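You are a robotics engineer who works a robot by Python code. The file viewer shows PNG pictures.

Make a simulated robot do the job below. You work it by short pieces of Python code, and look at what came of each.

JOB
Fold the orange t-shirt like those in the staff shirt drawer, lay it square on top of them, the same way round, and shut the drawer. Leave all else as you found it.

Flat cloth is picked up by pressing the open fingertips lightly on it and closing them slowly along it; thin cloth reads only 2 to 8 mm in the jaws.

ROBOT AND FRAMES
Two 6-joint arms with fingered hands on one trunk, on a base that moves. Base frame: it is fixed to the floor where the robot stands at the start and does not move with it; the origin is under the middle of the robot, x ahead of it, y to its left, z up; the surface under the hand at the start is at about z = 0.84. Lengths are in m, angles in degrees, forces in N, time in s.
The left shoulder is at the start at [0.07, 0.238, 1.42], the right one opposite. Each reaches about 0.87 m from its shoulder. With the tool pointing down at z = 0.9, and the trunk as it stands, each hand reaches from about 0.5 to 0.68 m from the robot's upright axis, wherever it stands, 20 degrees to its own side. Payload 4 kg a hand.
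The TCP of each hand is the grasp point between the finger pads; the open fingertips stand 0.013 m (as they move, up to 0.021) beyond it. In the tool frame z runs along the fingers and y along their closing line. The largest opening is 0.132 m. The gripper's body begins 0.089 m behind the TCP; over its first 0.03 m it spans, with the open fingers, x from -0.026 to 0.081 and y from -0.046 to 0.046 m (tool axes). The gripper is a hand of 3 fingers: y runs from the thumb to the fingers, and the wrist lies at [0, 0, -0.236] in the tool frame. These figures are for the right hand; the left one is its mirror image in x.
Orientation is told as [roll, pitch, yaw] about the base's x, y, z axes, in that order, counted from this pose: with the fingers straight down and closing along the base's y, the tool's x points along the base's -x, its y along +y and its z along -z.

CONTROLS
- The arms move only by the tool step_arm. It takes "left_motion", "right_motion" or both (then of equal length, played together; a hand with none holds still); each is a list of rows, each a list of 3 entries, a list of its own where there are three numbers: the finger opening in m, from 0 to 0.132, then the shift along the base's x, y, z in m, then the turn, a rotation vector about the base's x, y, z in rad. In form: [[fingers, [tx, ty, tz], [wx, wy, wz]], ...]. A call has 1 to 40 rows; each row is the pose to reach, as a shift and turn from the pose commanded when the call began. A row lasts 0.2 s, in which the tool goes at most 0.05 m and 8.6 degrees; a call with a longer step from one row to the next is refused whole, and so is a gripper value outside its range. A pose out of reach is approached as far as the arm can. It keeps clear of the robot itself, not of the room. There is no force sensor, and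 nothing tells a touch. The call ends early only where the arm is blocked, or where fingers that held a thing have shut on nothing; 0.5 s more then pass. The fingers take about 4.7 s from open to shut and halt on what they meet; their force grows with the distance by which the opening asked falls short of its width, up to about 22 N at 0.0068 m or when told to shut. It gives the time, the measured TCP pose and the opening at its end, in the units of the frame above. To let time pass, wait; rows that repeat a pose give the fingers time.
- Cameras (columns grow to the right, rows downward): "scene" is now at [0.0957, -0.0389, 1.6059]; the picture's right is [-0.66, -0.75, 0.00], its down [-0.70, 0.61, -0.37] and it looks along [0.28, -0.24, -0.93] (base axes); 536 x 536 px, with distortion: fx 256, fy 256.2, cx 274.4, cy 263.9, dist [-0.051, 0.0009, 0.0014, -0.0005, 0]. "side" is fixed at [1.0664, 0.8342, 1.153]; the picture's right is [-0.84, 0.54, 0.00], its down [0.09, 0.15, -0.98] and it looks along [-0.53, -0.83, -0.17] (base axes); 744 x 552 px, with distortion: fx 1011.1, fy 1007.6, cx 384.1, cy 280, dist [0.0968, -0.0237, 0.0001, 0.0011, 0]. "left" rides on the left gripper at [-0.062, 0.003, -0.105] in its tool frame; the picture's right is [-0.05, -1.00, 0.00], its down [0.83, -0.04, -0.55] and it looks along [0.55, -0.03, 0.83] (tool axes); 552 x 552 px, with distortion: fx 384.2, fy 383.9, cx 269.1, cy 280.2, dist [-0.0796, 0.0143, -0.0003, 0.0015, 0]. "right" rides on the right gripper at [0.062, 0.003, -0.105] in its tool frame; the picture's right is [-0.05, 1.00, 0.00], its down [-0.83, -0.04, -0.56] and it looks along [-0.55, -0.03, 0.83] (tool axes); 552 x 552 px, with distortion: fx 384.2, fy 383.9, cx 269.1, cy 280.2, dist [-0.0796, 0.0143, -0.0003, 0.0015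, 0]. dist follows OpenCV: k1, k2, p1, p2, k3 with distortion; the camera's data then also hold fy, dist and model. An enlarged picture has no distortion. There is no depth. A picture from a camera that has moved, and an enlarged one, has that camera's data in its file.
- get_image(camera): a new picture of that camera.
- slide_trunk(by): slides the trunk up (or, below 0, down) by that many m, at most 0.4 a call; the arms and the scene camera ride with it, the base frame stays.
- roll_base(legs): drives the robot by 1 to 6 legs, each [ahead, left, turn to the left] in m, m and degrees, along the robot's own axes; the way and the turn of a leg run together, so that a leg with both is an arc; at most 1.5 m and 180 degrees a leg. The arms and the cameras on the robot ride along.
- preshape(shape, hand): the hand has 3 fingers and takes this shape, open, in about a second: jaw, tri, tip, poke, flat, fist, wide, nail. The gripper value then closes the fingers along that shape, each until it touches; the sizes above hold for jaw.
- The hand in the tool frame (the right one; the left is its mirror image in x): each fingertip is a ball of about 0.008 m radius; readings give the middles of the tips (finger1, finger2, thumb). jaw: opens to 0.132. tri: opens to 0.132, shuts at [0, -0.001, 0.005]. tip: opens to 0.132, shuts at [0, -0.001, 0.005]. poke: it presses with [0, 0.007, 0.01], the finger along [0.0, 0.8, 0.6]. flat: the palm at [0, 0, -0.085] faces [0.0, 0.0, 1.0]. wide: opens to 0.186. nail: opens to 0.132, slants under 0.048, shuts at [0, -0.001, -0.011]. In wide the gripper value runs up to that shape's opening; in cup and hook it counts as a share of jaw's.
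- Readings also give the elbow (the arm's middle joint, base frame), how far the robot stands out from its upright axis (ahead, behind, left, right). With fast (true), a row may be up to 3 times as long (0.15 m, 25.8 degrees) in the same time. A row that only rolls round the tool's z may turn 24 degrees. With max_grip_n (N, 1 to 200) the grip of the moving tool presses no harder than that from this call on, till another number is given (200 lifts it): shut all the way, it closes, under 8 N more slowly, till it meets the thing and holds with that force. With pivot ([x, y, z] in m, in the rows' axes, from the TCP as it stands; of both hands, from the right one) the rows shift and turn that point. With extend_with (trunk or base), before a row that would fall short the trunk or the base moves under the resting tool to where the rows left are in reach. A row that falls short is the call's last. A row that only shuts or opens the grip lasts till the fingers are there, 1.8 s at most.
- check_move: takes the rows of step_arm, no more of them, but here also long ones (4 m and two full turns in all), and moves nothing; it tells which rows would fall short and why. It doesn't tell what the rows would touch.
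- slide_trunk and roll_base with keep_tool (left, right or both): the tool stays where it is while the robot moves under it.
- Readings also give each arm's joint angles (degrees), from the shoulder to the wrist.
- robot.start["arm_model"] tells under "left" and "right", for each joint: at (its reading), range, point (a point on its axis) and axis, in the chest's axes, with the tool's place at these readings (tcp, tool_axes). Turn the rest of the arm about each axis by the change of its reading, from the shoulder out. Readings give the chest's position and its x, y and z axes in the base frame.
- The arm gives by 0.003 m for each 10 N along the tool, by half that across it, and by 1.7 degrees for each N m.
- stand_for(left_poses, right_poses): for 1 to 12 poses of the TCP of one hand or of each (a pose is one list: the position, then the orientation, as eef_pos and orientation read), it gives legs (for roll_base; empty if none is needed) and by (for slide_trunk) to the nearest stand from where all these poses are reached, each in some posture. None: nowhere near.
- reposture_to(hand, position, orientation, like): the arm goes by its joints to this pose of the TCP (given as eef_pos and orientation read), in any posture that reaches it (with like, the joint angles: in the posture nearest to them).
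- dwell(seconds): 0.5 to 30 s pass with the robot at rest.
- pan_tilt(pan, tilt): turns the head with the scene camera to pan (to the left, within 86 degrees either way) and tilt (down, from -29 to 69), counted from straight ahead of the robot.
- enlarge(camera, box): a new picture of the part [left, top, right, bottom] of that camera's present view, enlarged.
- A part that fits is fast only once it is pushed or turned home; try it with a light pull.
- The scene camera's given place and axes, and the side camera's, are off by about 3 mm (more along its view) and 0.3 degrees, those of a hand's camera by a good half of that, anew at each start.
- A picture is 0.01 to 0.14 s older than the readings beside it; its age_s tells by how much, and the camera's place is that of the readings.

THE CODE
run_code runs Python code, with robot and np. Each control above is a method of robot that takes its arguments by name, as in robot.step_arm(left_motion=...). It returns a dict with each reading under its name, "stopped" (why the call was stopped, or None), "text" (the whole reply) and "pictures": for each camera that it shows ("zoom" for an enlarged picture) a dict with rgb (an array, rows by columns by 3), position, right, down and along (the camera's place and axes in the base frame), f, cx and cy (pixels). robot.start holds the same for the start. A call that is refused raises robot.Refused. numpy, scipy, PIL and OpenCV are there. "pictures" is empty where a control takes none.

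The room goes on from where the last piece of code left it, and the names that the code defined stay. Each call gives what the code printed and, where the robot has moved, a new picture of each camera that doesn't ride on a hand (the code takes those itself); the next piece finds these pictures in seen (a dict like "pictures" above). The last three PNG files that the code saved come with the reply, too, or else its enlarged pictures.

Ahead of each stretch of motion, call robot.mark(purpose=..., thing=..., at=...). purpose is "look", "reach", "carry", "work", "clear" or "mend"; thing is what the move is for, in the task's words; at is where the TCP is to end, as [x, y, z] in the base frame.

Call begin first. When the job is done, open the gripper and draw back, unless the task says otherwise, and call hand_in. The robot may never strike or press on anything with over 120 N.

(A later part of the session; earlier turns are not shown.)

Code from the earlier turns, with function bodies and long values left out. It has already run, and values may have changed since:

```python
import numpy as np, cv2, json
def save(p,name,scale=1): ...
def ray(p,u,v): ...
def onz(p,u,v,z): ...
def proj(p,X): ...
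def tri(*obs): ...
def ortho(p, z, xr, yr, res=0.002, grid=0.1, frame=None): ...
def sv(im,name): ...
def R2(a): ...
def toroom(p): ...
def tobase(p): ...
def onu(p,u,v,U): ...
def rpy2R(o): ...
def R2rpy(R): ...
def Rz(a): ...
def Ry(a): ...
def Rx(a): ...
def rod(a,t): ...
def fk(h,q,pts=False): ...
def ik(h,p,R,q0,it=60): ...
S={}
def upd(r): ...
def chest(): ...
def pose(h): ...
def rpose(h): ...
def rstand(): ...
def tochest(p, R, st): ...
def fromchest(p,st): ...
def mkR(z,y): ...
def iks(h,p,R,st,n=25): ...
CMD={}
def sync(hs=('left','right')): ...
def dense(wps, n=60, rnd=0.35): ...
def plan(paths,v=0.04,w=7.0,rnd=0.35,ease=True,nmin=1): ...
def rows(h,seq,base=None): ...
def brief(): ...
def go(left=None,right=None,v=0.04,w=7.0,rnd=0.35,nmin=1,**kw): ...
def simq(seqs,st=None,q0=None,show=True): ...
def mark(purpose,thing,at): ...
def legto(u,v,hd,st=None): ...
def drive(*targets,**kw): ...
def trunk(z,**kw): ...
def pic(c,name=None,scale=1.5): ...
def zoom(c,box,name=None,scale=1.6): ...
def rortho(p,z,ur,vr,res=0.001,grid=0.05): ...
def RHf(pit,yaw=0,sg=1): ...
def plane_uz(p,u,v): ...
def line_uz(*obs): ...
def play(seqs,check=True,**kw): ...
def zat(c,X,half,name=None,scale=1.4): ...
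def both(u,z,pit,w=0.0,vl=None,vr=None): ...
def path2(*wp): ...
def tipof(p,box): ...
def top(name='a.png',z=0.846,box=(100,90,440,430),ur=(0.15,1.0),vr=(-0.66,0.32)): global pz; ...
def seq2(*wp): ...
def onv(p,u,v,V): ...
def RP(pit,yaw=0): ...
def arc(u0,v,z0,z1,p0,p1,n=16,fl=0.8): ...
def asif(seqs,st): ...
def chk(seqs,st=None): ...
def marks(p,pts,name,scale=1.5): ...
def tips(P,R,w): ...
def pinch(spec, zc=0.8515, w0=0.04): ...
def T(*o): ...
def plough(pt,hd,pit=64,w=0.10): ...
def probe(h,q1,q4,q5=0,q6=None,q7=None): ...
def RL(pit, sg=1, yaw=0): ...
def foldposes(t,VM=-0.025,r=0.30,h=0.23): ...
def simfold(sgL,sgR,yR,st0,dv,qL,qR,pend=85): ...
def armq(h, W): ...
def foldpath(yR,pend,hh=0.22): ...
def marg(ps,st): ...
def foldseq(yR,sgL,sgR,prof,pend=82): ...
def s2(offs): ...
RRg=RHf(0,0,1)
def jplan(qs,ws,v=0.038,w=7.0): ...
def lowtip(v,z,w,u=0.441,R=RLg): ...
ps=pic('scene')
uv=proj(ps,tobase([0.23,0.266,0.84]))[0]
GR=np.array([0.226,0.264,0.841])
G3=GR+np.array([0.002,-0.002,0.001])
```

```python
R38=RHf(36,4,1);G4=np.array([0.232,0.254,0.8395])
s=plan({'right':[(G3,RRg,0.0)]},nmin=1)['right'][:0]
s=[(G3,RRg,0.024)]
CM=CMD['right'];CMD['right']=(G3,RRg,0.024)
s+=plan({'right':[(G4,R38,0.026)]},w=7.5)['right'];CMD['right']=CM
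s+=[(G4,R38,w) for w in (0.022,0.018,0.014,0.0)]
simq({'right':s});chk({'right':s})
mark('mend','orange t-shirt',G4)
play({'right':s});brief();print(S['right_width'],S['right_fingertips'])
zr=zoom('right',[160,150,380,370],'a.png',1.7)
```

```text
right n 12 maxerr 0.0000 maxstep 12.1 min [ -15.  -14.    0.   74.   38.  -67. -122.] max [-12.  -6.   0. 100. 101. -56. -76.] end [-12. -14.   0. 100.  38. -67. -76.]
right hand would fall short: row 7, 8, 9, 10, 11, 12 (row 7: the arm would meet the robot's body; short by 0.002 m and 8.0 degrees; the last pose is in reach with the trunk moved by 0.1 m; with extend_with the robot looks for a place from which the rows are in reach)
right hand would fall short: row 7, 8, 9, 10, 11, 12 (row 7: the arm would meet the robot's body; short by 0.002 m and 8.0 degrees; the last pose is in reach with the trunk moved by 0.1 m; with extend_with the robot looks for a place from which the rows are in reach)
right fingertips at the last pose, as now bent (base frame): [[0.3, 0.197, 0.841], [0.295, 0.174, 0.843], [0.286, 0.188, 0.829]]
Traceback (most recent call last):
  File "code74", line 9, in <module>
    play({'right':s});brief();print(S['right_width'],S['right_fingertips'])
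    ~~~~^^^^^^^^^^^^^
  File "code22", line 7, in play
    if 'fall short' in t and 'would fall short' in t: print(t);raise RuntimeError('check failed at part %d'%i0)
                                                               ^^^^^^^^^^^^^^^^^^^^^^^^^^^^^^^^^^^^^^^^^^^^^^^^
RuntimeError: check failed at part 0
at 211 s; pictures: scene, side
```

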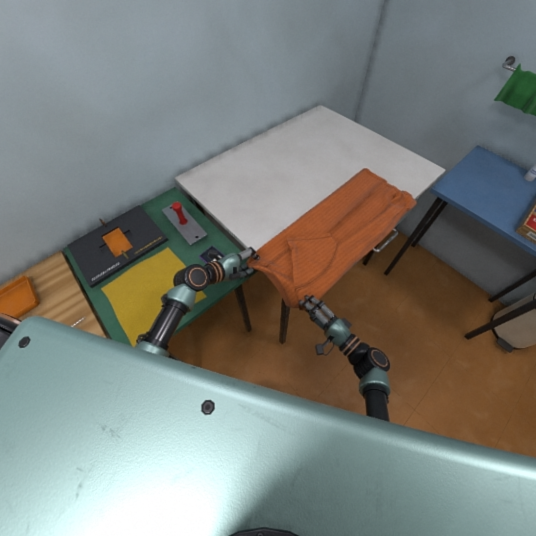

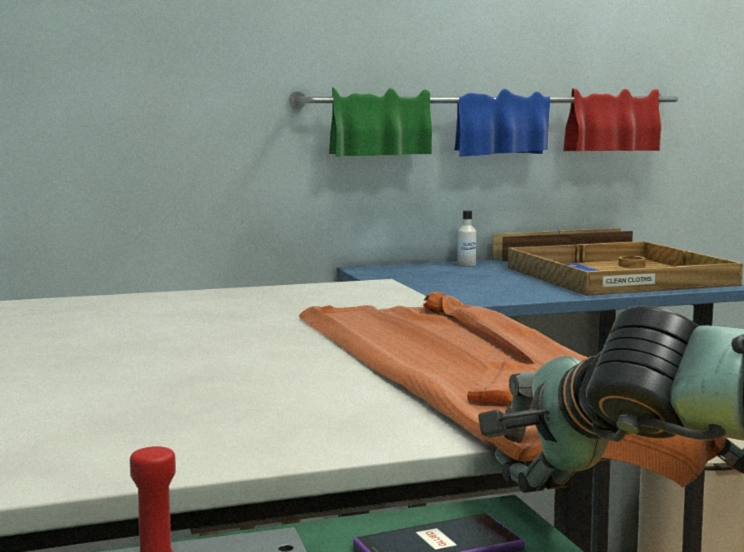

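```python
R38=RHf(32,14,1);G4=np.array([0.2315,0.254,0.8392])
s=[(G3,RRg,0.024)]
CM=CMD['right'];CMD['right']=(G3,RRg,0.024)
s+=plan({'right':[(G4,R38,0.026)]},w=7.5)['right'];CMD['right']=CM
s+=[(G4,R38,w) for w in (0.022,0.018,0.014,0.0)]
simq({'right':s})
mark('mend','orange t-shirt',G4)
play({'right':s});brief();print(S['right_width'],S['right_fingertips'])
zr=zoom('right',[160,150,380,370],'a.png',1.7)
```

```text
right n 12 maxerr 0.0000 maxstep 10.1 min [ -12.   -9.    0.   74.   49.  -73. -122.] max [ -7.  -5.   0.  94. 101. -59. -83.] end [ -7.  -9.   0.  94.  49. -73. -83.]
left [0.4358 0.2735 0.851 ] rpy [-60.2   0.    0.1] w 0.0084 err [-0.0002 -0.0003  0.0001] q [-9.7, 10.5, 0.0, 96.8, 55.0, -39.9, 126.1]
right [0.233  0.2532 0.8427] rpy [ 58.4  -0.2 -76.3] w 0.0121 err [ 0.0015 -0.0008  0.0035] q [-6.9, -8.8, 0.0, 94.1, 49.1, -72.8, -83.0]
stand [ -0.0088   0.6224 -57.2      1.3302] t 215.5 stopped None
0.0121 [[0.0121, 0.0106, 0.0034], [-0.0112, 0.0128, 0.0042], [0.0008, -0.0062, -0.0002]]
at 216 s; pictures: scene, side, a.png
```

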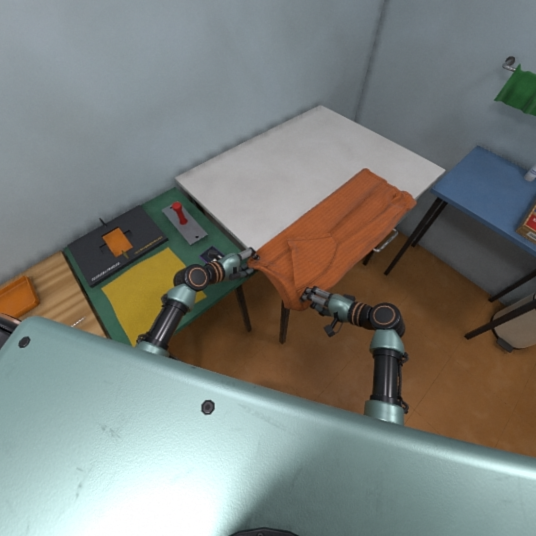

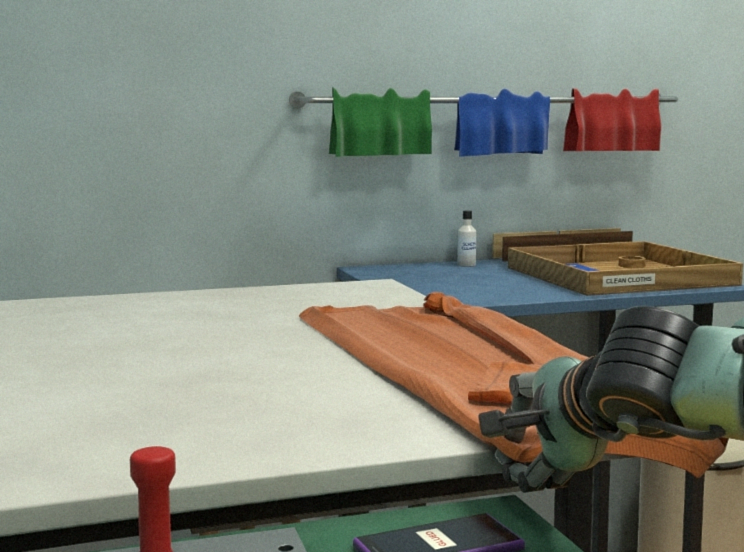

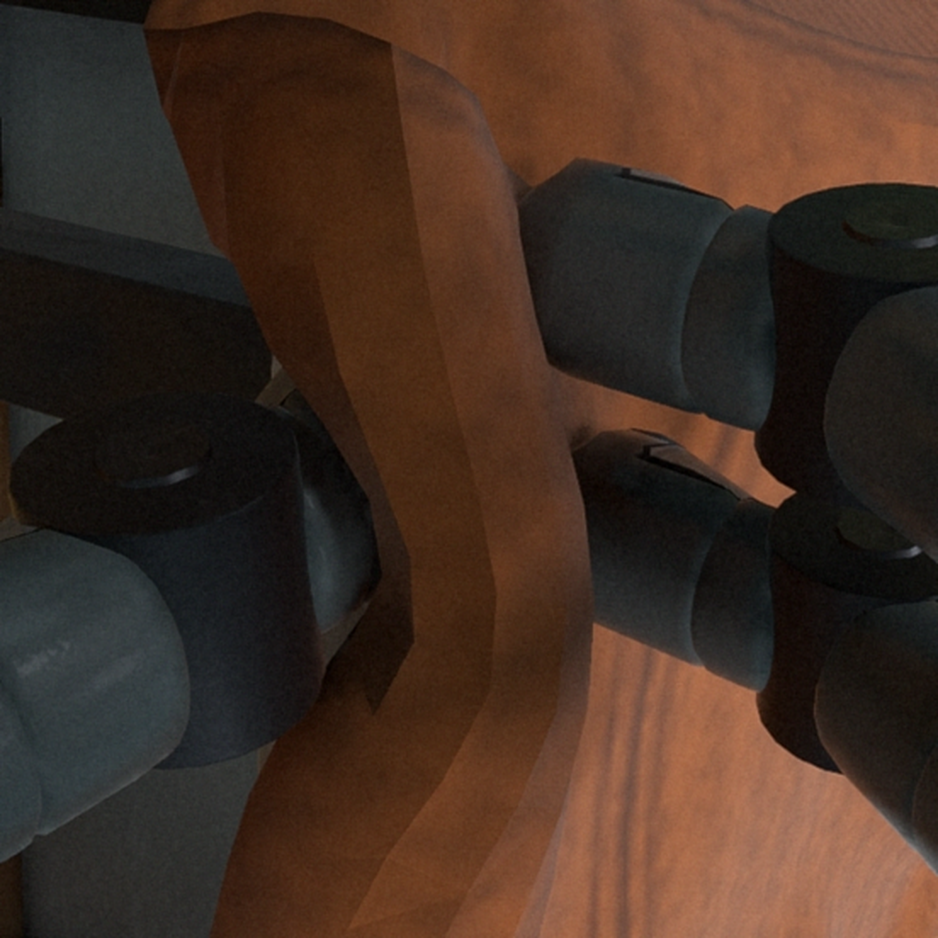

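```python
sync()
L0=CMD['left'][0].copy();Rr0=CMD['right'][0].copy()
def fpose(dv,h,th,pl_,pit=0,yaw=10,du=0):
    return (L0+np.array([du,-dv,h]),RL(pl_,-1),0.0),(Rr0+np.array([du-0.002,-dv*0.93,h]),Rx(th)@RHf(pit,yaw,1),0.0)
def fpath(*wp):
    b=[fpose(*x) for x in wp];return {'left':[x[0] for x in b],'right':[x[1] for x in b]}
sq=plan(fpath((0.001,0.025,4,31,24,13),(0.018,0.095,28,36,10,11),(0.072,0.19,68,48,0,10)),v=0.02,w=6.5);simq(sq)
mark('work','orange t-shirt',sq['right'][-1][0])
play(sq);brief();print(S['left_fingertips'],S['right_fingertips'])
pl=pic('left','a.png');pr=pic('right','b.png')
```

```text
left n 15 maxerr 0.0000 maxstep 4.9 min [-10.  -2.   0.  97.  19. -93. 126.] max [ 18.  11.   0. 114.  55. -40. 155.] end [ 18.  -2.   0. 112.  19. -93. 155.]
right n 15 maxerr 0.0000 maxstep 6.7 min [ -7.  -9.   0.  91.  49. -73. -83.] max [ -6.   1.   0.  99.  99. -61. -24.] end [ -6.   0.   0.  99.  99. -61. -24.]
left [0.436  0.2006 1.04  ] rpy [-41.6   0.2  -0. ] w 0.0064 err [ 0.0002 -0.0008 -0.001 ] q [18.7, -1.6, 0.0, 111.7, 19.6, -93.6, 155.2]
right [0.2291 0.1864 1.0287] rpy [113.5  65.9 -64.2] w 0.0079 err [-0.0018  0.0002 -0.004 ] q [-6.1, 0.6, 0.0, 98.4, 100.0, -61.5, -24.9]
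stand [ -0.0088   0.6224 -57.2      1.3301] t 219.0 stopped None
[[-0.0123, 0.0098, 0.0039], [0.0121, 0.0093, 0.0035], [0.0004, -0.0057, 0.0007]] [[0.013, 0.0098, 0.0042], [-0.0119, 0.0088, 0.0046], [0.0008, -0.0062, -0.0002]]
at 220 s; pictures: scene, side, a.png, b.png
```

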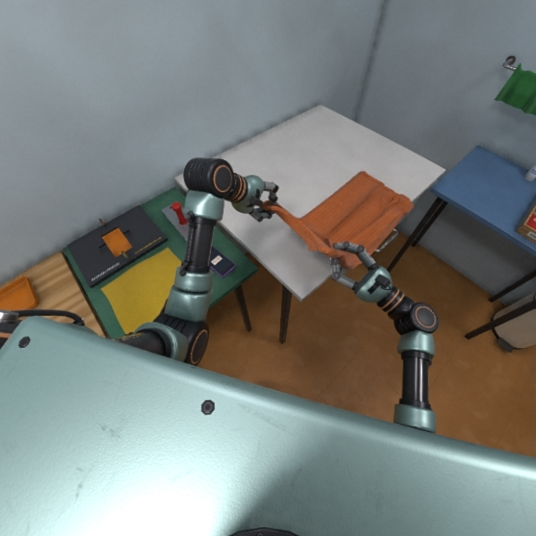

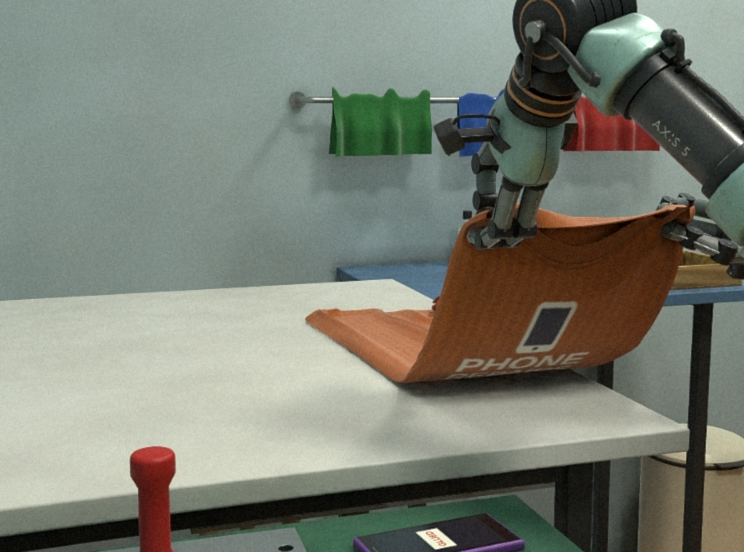

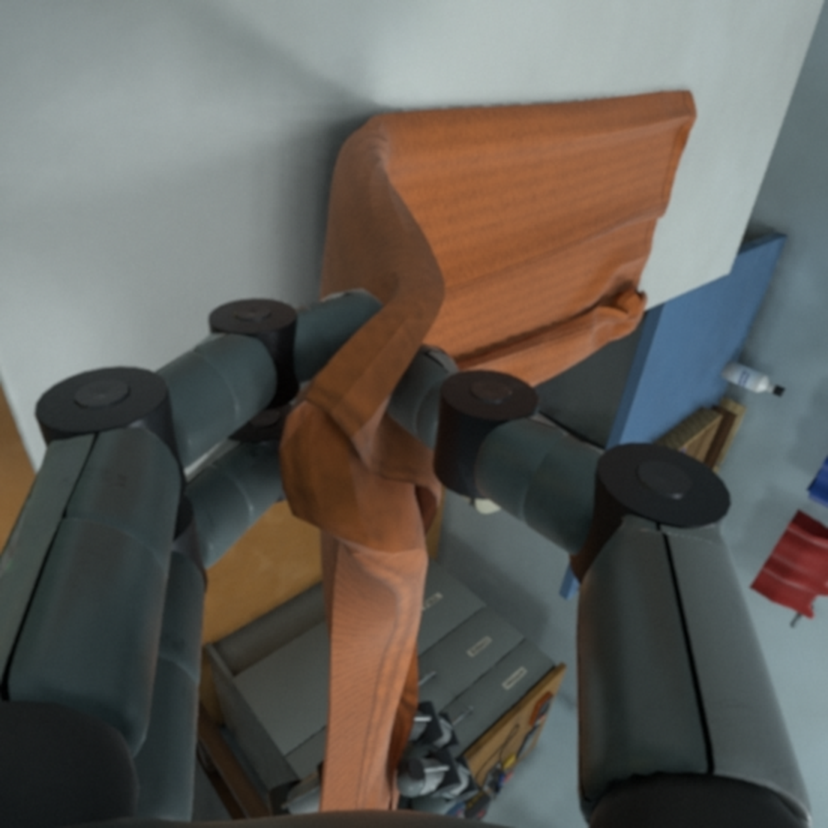

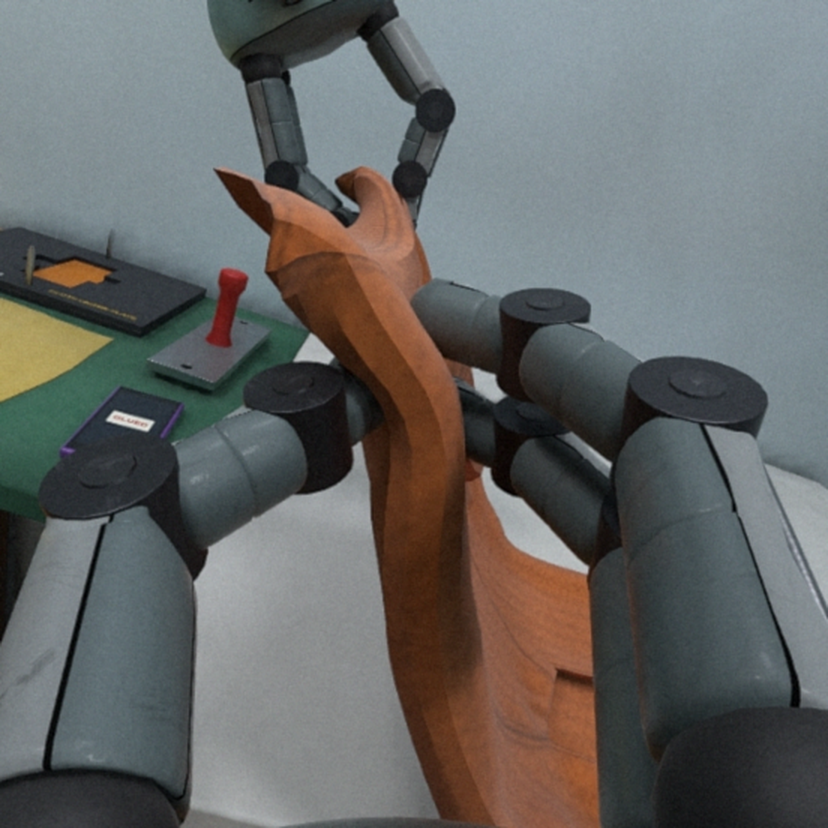

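```python
st=rstand()
mark('work','orange t-shirt',CMD['right'][0]+np.array([0,-0.21,0]))
drive((st[0],st[1]-0.21,st[2]));brief()
top('a.png',0.848,(160,130,440,410),(0.12,0.56),(-0.45,0.38))
pl=pic('left','b.png')
```

```text
left [ 0.4384 -0.0089  1.0401] rpy [-41.6   0.2  -0. ] w 0.0064 err [0. 0. 0.] q [18.6, -1.5, 0.0, 111.8, 19.8, -93.5, 155.3]
right [ 0.2314 -0.0239  1.0284] rpy [113.4  65.8 -64.2] w 0.0077 err [0. 0. 0.] q [-6.1, 0.6, 0.0, 98.3, 100.1, -61.5, -25.1]
stand [ -0.0047   0.4111 -57.6      1.3301] t 221.8 stopped None
at 222 s; pictures: scene, side, a.png, b.png
```

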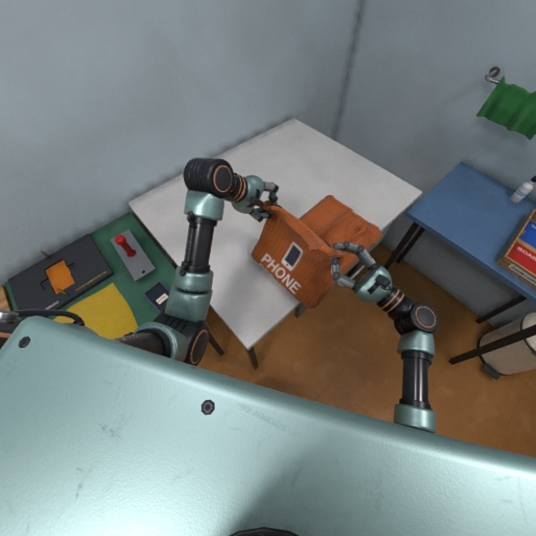

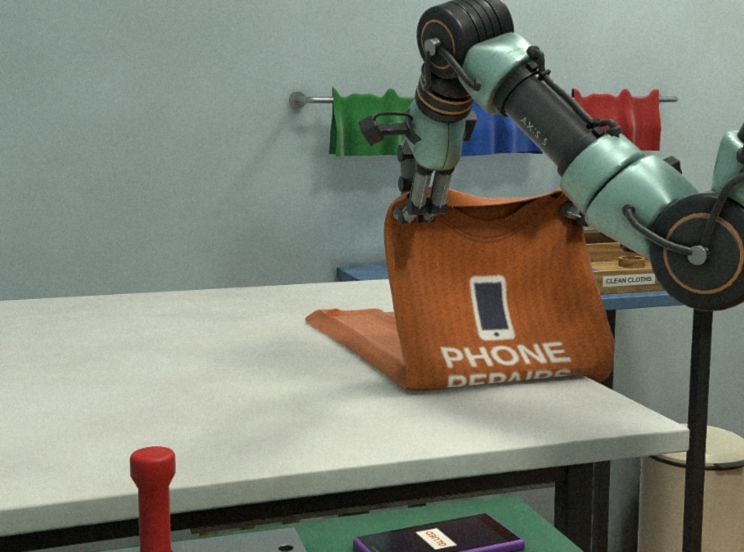

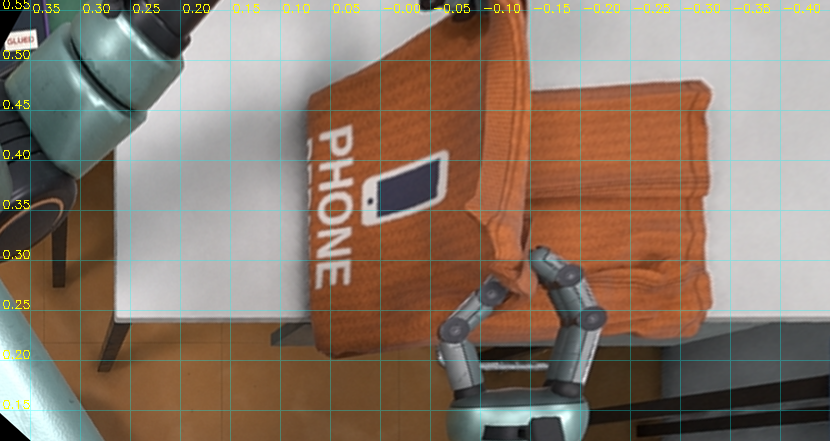

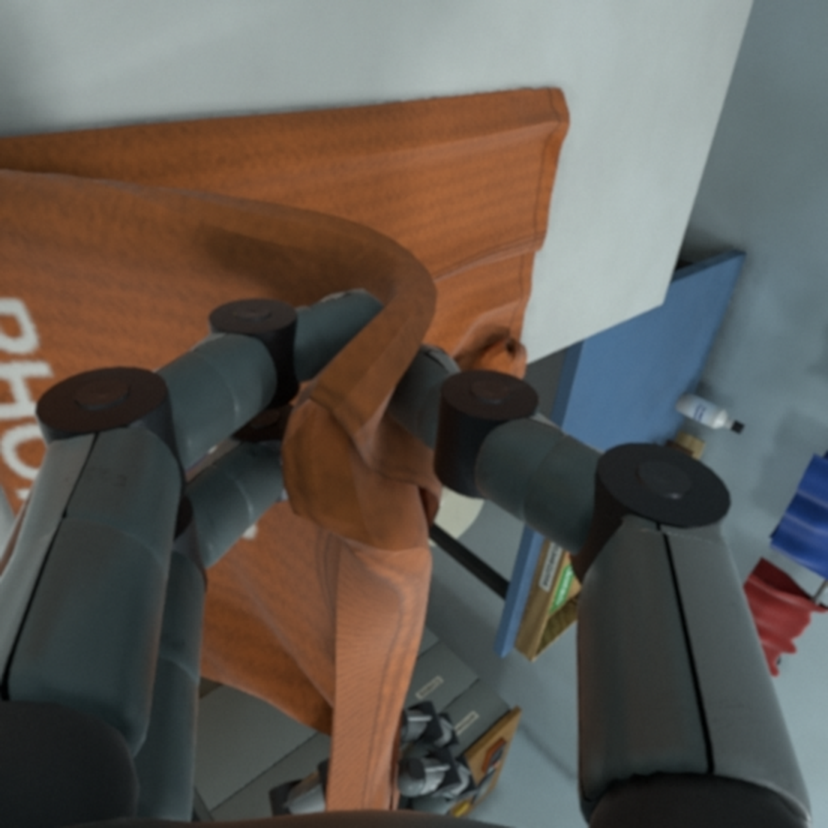

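```python
st=rstand()
mark('work','orange t-shirt',[0.232,-0.205,0.955])
drive((st[0],st[1]-0.115,st[2]))
def fp2(v,z,th,pl_,yaw=10,du=0.0): return (np.array([0.442+du,v,z+0.005]),RL(pl_,-1),0.0),(np.array([0.233+du,v-0.005,z]),Rx(th)@RHf(0,yaw,1),0.0)
def fpath2(*wp):
    b=[fp2(*x) for x in wp];return {'left':[x[0] for x in b],'right':[x[1] for x in b]}
sq=plan(fpath2((-0.195,0.96,148,68)),v=0.02,w=7.5);simq(sq)
play(sq);brief()
ps=[tuple(x[:2] for x in fp2(*w)) for w in [(-0.195,0.96,148,68),(-0.25,0.91,170,88,5),(-0.29,0.882,180,102,0)]]
for hd in (-57,-62,-66):
    ext=0.13*abs(np.cos(np.radians(hd)))+0.11*abs(np.sin(np.radians(hd)))+0.10
    print(hd,np.round(max(((marg(ps,(u,v,hd,1.33)),u,v) for u in np.arange(-0.06,0.12,0.02) for v in np.arange(0.05,0.3,0.02))),2),ext)
top('a.png',0.852,(160,130,440,410),(0.12,0.56),(-0.45,0.38))
pl=pic('left','b.png');pr=pic('right','c.png')
```

```text
left n 13 maxerr 0.0000 maxstep 3.6 min [ 19. -11.   0.  76.   1. -95. 152.] max [ 36.  -2.   0. 112.  20. -93. 155.] end [ 36. -11.   0.  76.   1. -93. 152.]
right n 13 maxerr 0.0000 maxstep 6.8 min [ -6.   1.   0.  86. 100. -62. -25.] max [ -4.   1.   0.  98. 106. -50.  44.] end [ -4.   1.   0.  86. 105. -50.  44.]
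left [ 0.4418 -0.1947  0.9657] rpy [-22.3   0.   -0.1] w 0.0064 err [-0.0002  0.0003  0.0007] q [35.0, -10.8, 0.0, 77.9, 1.4, -93.3, 152.2]
right [ 0.233  -0.2     0.9603] rpy [-96.1  31.3  78.3] w 0.0057 err [-0.     -0.      0.0003] q [-3.6, 1.1, 0.0, 86.6, 104.0, -50.3, 44.7]
stand [ -0.0068   0.2954 -57.       1.3301] t 227.4 stopped None
-57 [-0.59  0.02  0.15] 0.2630568370259502
-62 [1.4  0.04 0.17] 0.2581555383766478
-66 [2.12 0.06 0.19] 0.2533657639405401
at 228 s; pictures: scene, side, a.png, b.png, c.png
```

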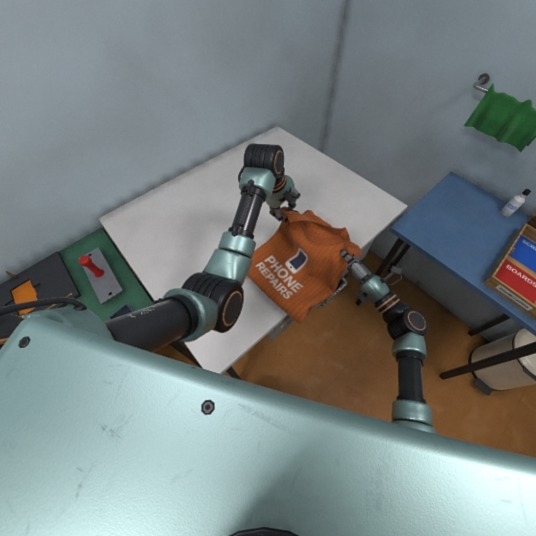

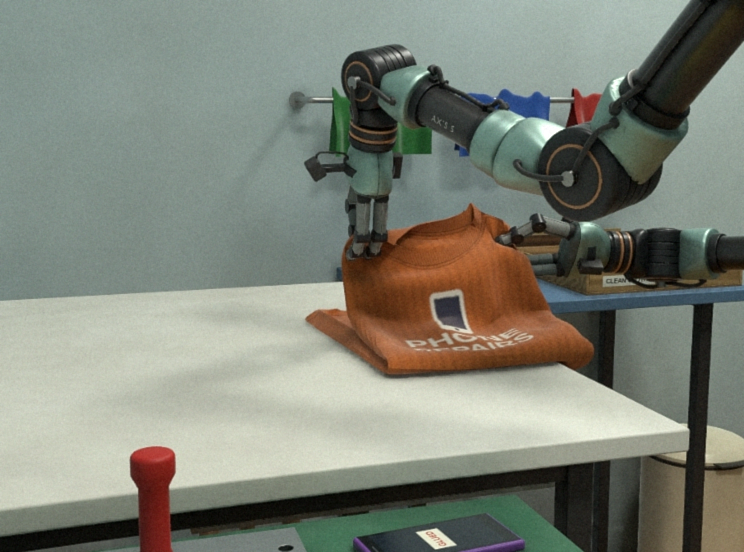

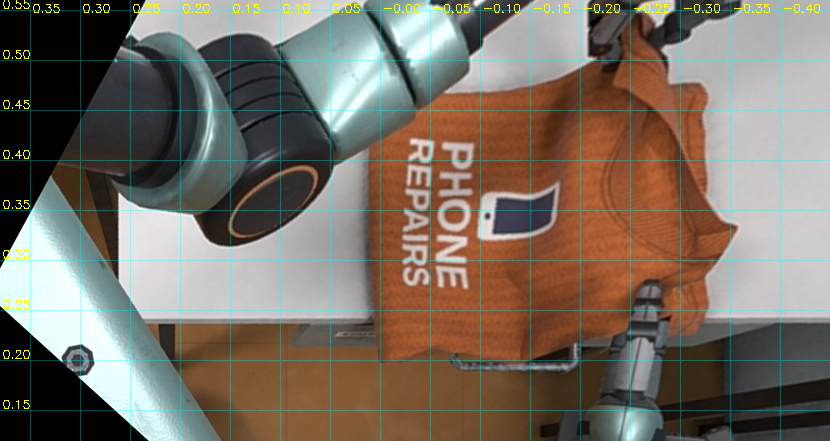

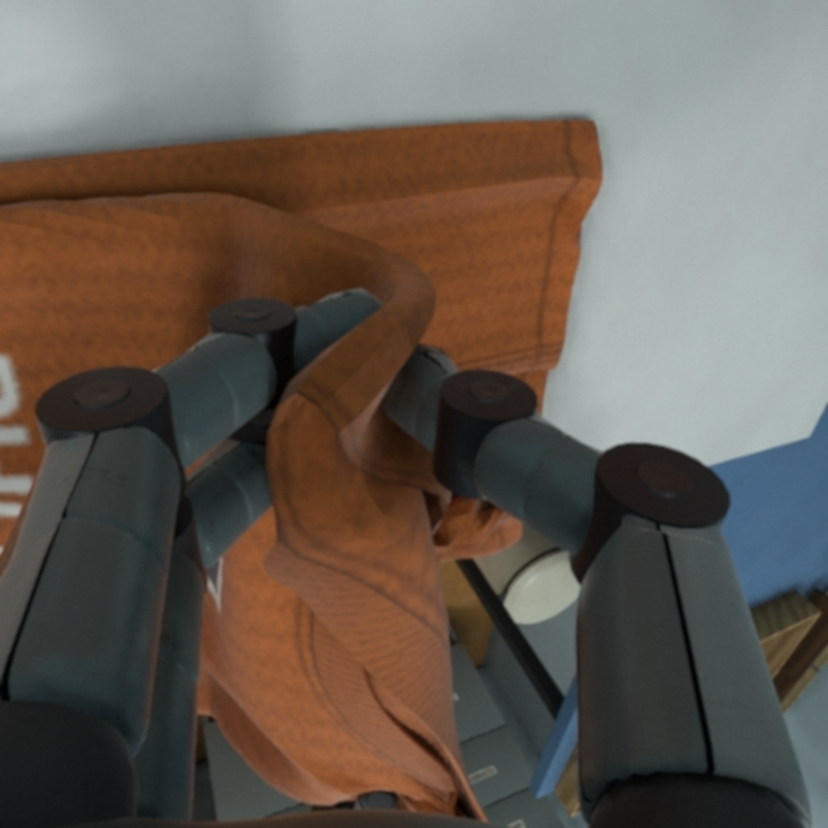

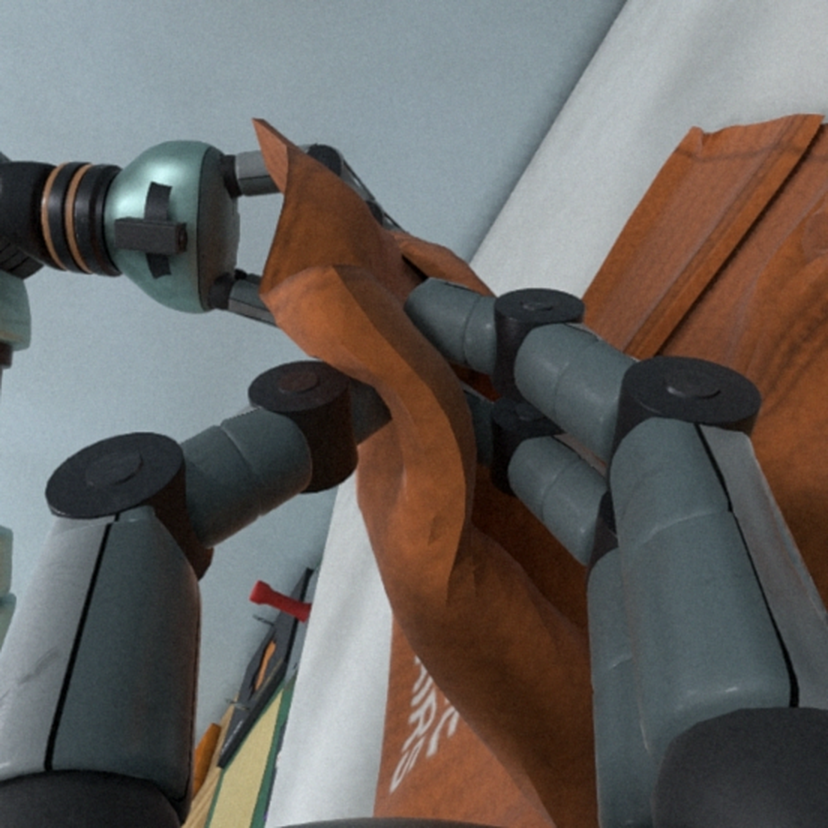

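```python
mark('work','orange t-shirt',[0.24,-0.295,0.885])
drive((0.02,0.17,-62),keep_tool='both');brief()
sq=plan(fpath2((-0.25,0.915,168,84,5,0.005),(-0.285,0.886,180,94,0,0.008)),v=0.015,w=6);simq(sq)
play(sq);brief()
top('a.png',0.858,(160,130,440,410),(0.12,0.56),(-0.45,0.38))
pl=pic('left','b.png');pr=pic('right','c.png')
```

```text
left [ 0.4405 -0.1936  0.9649] rpy [-22.    0.1  -0.1] w 0.0064 err [0. 0. 0.] q [18.5, -3.7, 0.0, 104.9, 7.1, -103.8, 154.3]
right [ 0.2324 -0.1985  0.9595] rpy [-96.2  31.6  78. ] w 0.0057 err [0. 0. 0.] q [-16.4, -8.3, 0.0, 97.4, 95.1, -55.1, 43.1]
stand [  0.0125   0.2099 -61.       1.3301] t 231.2 stopped None
left n 37 maxerr 0.7312 maxstep 7.8 min [  18.  -12.    0.   29.  -13. -104.  153.] max [ 56.  -4.   0. 105.   7. -90. 172.] end [ 56. -10.   0.  29.  -7. -90. 172.]
right n 37 maxerr 0.0000 maxstep 4.0 min [-16.  -8.   0.  63.  95. -63.  43.] max [  8.   1.   0.  97. 102. -55.  69.] end [  8.   1.   0.  63. 102. -63.  69.]
left hand would fall short: row 10, 11, 12, 13, 14, 15, 16, 17, 18, 19, 20, 21, 22, 23, 24, 25, 26, 27, 28, 29, 30, 31, 32, 33, 34, 35, 36, 37 (row 10: joint 6 at its end (1 is at the shoulder); short by 0.004 m and 8.0 degrees; another posture of the arm reaches the last pose; with extend_with the robot looks for a place from which the rows are in reach)
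left fingertips at the last pose, as now bent (base frame): [[0.351, -0.394, 0.887], [0.374, -0.399, 0.887], [0.366, -0.383, 0.891]]
right fingertips at the last pose, as now bent (base frame): [[0.163, -0.353, 0.877], [0.169, -0.33, 0.877], [0.162, -0.341, 0.891]]
Traceback (most recent call last):
  File "code79", line 4, in <module>
    play(sq);brief()
    ~~~~^^^^
  File "code22", line 7, in play
    if 'fall short' in t and 'would fall short' in t: print(t);raise RuntimeError('check failed at part %d'%i0)
                                                               ^^^^^^^^^^^^^^^^^^^^^^^^^^^^^^^^^^^^^^^^^^^^^^^^
RuntimeError: check failed at part 0
at 231 s; pictures: scene, side
```

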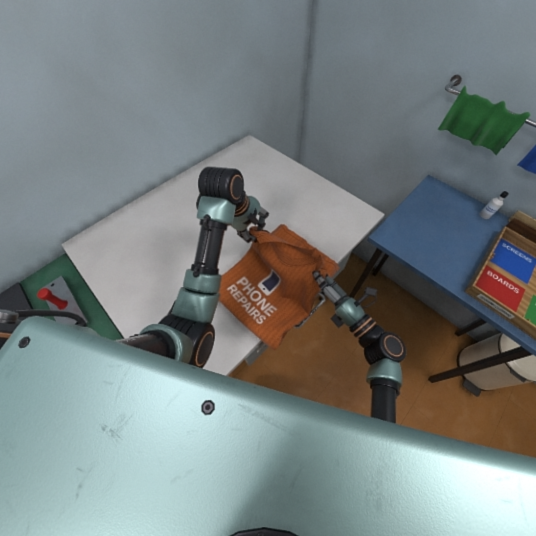

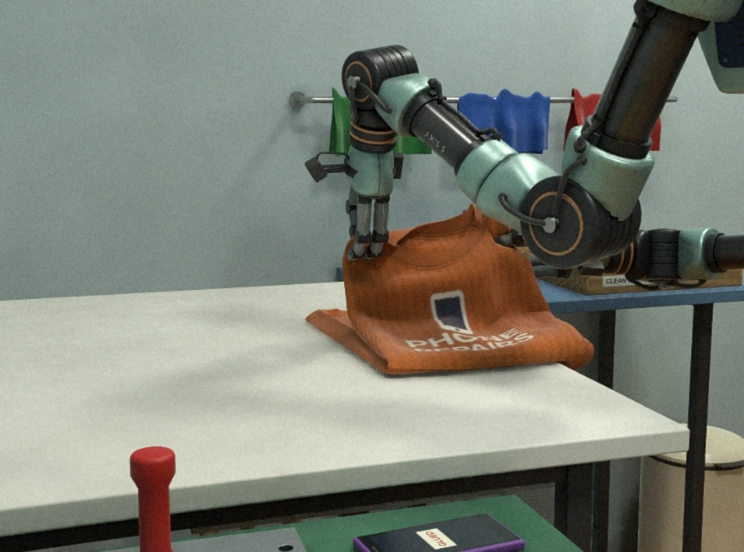

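```python
print([l for l in S['text'].split('\n') if 'short' in l or 'keep' in l])
def RHf(pit,yaw=0,sg=1): return Rz(yaw)@Ry(pit)@mkR([1,0,0],[0,0,sg])
sq=plan(fpath2((-0.25,0.915,168,80,5,0.005),(-0.285,0.886,180,88,0,0.008)),v=0.015,w=6);simq(sq)
play(sq);brief()
top('a.png',0.858,(160,130,440,410),(0.12,0.56),(-0.45,0.38))
pl=pic('left','b.png');pr=pic('right','c.png')
```

```text
['cut short: leg 1']
left n 10 maxerr 0.0000 maxstep 8.5 min [  18.   -9.    0.   46.   -6. -104.  153.] max [ 47.  -4.   0. 105.   7. -92. 158.] end [ 47.  -9.   0.  46.  -6. -92. 158.]
right n 10 maxerr 0.0000 maxstep 5.2 min [-16.  -8.   0.  63.  95. -63.  43.] max [  8.   1.   0.  97. 102. -55.  69.] end [  8.   1.   0.  63. 102. -63.  69.]
left [ 0.4494 -0.2854  0.8918] rpy [-2.2 -0.1  0.2] w 0.0064 err [-0.0006 -0.0004  0.0008] q [46.0, -9.7, 0.0, 48.5, -6.0, -92.7, 157.6]
right [ 0.2403 -0.2902  0.8869] rpy [-90.1  -0.1  90.1] w 0.0057 err [-0.0007 -0.0002  0.0009] q [7.2, 1.6, 0.0, 64.4, 101.5, -63.4, 69.1]
stand [  0.0125   0.2098 -61.       1.3301] t 233.7 stopped None
at 234 s; pictures: scene, side, a.png, b.png, c.png
```

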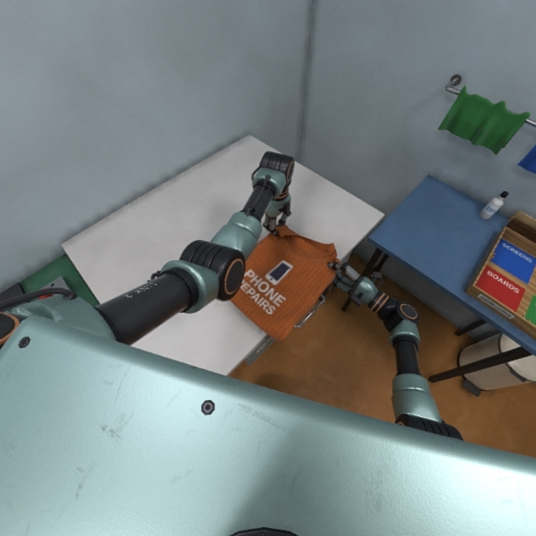

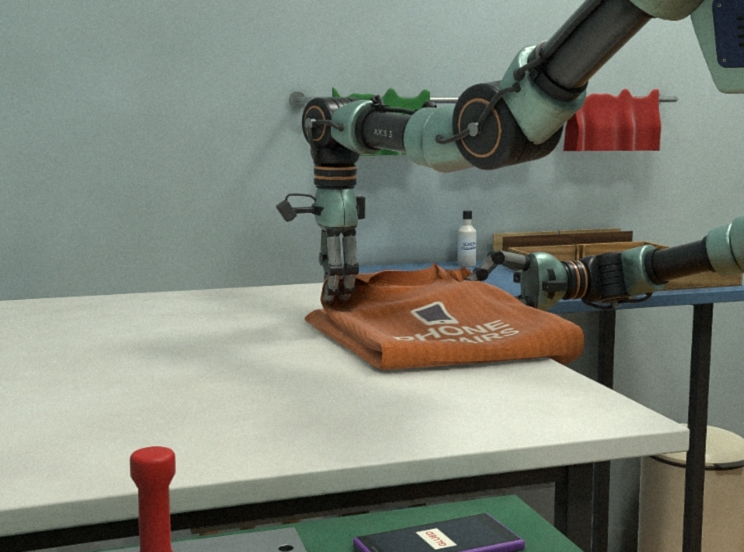

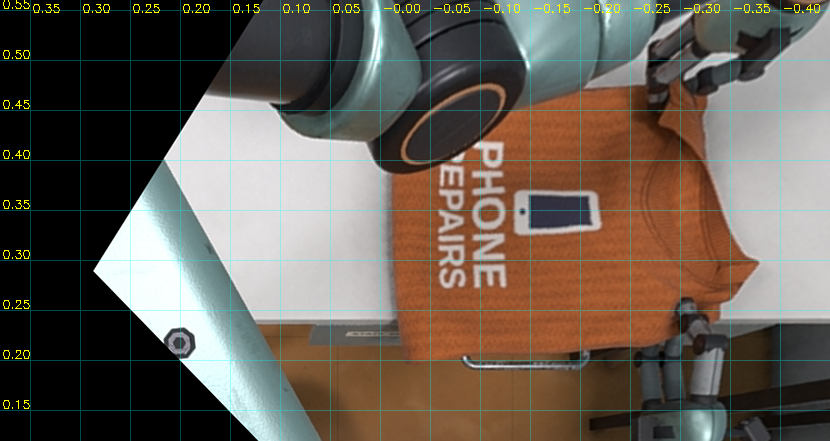

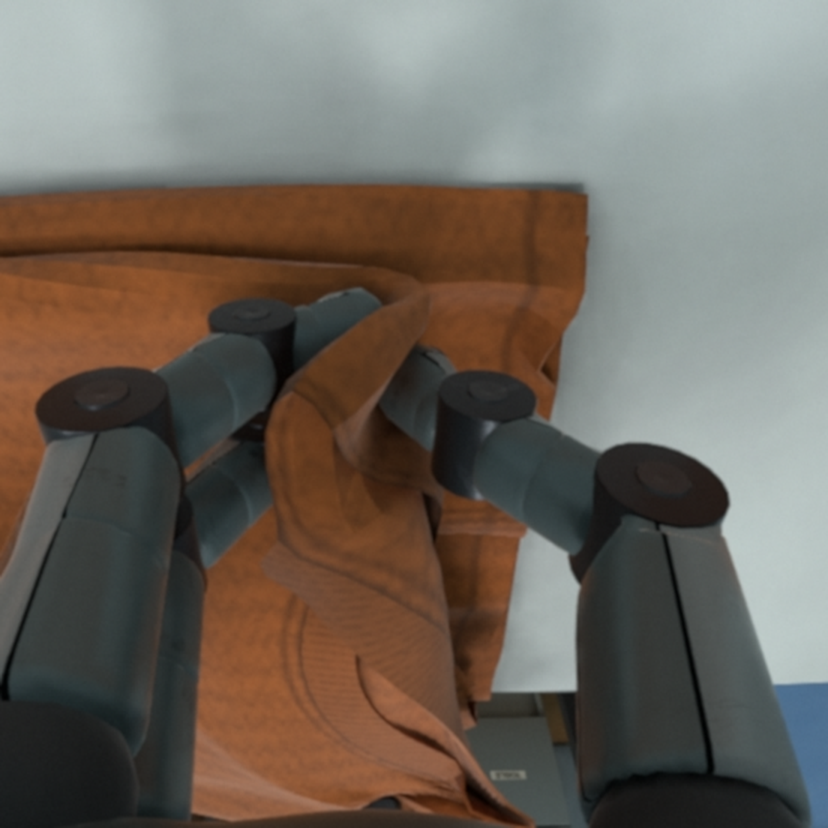

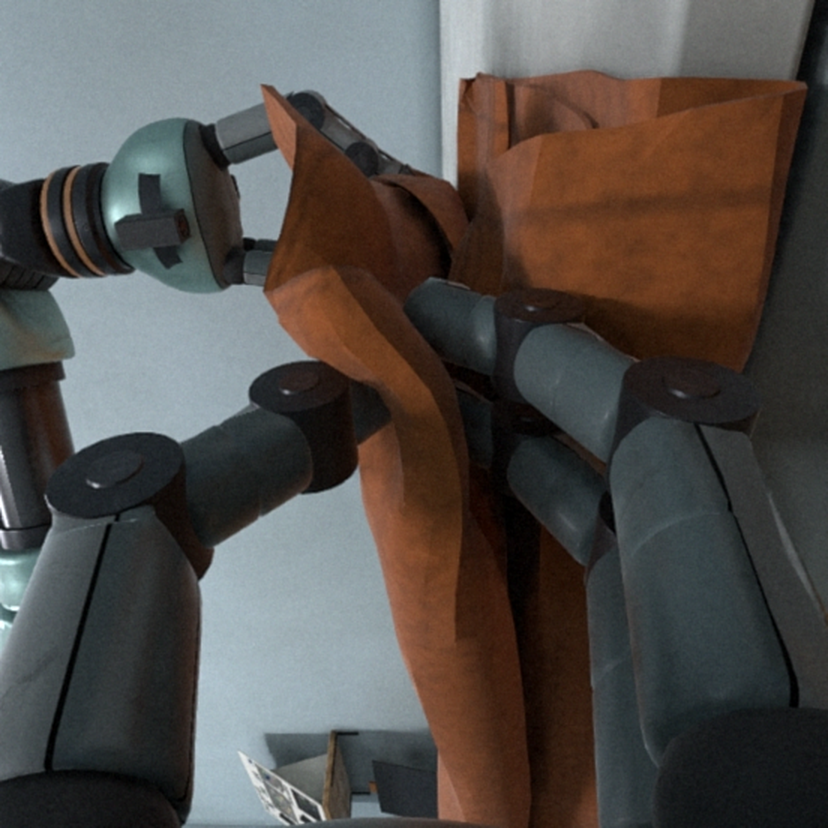

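```python
import inspect
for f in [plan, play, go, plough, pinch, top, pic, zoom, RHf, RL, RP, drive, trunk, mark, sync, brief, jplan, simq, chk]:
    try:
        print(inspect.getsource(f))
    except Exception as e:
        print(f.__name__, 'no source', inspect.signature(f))
brief()
pic('scene','s0'); pic('side','d0'); pic('left','l0'); pic('right','r0')
```

```text
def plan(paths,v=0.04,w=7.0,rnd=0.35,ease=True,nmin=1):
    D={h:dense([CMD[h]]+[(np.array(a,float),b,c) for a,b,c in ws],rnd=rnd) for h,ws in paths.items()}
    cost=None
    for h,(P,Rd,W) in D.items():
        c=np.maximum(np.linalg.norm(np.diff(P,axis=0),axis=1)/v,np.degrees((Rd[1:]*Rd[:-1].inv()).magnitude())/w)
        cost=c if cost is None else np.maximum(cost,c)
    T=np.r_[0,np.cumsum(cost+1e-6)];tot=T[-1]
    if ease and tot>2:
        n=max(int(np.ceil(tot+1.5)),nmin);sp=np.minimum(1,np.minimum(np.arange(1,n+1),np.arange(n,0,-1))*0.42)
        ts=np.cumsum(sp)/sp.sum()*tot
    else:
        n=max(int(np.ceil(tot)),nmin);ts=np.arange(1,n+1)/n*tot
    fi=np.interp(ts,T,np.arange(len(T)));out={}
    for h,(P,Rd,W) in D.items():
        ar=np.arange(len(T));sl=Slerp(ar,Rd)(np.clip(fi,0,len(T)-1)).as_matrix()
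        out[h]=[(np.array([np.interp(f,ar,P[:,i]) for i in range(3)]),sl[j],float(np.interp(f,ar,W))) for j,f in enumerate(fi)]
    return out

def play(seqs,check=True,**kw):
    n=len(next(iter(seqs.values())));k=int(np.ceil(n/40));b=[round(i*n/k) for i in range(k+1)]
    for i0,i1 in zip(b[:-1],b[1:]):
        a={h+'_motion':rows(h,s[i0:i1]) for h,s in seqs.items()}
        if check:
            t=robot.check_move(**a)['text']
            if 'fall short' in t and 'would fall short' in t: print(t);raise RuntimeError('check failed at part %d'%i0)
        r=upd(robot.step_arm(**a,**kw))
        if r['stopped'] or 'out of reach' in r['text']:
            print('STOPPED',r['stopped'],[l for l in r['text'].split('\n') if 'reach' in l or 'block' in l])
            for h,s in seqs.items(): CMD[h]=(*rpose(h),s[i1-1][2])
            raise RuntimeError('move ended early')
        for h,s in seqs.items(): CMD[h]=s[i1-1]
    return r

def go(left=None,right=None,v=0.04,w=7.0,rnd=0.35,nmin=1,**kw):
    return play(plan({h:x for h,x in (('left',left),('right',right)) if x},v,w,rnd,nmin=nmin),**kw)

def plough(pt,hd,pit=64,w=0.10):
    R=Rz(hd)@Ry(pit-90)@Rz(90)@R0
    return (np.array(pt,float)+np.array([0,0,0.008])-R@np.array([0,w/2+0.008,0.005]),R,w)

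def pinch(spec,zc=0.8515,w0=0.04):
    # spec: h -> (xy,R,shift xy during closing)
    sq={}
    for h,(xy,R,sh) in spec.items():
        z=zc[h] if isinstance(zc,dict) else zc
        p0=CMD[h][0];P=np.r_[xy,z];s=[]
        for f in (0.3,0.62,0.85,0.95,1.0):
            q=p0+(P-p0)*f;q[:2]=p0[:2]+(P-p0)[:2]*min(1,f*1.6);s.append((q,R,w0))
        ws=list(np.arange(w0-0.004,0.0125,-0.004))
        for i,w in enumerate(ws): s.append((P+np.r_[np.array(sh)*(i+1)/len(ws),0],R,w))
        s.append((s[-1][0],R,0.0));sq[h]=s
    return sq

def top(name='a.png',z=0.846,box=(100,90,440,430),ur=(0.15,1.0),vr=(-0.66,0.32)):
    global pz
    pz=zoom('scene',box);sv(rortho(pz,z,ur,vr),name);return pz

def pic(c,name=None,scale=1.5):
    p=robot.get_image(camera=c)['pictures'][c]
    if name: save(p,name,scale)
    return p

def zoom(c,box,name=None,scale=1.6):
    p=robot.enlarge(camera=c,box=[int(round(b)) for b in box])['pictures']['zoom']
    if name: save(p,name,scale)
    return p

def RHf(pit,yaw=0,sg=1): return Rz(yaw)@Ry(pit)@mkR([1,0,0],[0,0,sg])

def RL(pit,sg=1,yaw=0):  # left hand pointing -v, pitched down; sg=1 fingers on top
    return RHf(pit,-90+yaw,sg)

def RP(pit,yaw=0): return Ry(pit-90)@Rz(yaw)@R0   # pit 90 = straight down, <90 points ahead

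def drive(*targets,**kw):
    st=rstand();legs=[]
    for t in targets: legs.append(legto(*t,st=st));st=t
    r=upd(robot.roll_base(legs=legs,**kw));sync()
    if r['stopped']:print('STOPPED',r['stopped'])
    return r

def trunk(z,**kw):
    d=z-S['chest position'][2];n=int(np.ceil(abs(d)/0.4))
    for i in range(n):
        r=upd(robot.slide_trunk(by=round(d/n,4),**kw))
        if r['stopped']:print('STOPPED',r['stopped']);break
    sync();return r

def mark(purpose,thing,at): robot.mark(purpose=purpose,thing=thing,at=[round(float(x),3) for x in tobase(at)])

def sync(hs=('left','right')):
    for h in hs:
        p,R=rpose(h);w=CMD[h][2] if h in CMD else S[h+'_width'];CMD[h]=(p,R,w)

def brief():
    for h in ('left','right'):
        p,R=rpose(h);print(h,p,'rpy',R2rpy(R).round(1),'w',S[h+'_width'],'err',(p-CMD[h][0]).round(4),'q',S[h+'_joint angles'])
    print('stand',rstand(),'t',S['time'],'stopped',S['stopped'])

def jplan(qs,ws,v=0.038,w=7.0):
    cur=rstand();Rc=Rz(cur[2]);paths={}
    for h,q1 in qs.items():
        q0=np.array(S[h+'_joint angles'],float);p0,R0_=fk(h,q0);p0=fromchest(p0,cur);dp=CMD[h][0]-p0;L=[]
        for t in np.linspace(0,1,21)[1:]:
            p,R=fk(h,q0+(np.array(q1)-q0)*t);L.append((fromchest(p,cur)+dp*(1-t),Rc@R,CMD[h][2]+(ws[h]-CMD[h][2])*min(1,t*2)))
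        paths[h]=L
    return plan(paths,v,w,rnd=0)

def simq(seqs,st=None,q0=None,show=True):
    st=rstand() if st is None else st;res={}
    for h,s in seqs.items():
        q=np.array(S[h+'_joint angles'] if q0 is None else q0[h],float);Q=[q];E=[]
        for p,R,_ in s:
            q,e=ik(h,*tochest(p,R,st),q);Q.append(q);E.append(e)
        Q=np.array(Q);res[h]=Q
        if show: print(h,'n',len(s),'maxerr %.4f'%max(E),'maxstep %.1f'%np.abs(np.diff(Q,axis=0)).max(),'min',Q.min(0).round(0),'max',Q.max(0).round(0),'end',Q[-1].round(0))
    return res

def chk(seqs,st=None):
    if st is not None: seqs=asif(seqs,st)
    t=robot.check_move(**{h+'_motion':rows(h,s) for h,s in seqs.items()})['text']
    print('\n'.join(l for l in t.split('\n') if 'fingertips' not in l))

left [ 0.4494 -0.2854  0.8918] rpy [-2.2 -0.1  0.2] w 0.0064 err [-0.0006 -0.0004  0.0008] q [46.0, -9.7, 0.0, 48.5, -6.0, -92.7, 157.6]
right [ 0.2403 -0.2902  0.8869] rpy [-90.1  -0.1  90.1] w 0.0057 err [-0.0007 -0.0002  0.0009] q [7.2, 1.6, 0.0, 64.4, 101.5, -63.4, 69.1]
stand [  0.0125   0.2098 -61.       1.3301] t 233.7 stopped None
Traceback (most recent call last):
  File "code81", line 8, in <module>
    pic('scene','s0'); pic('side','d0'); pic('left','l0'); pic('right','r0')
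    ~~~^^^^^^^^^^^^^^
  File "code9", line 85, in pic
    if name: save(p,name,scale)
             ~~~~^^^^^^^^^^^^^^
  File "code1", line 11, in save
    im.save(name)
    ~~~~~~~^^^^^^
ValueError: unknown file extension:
at 234 s; pictures: none, as the robot has not moved
```

```python
pS=pic('scene','s0.png'); pL=pic('left','l0.png'); pR=pic('right','r0.png')
```

```text
at 234 s; pictures: s0.png, l0.png, r0.png
```

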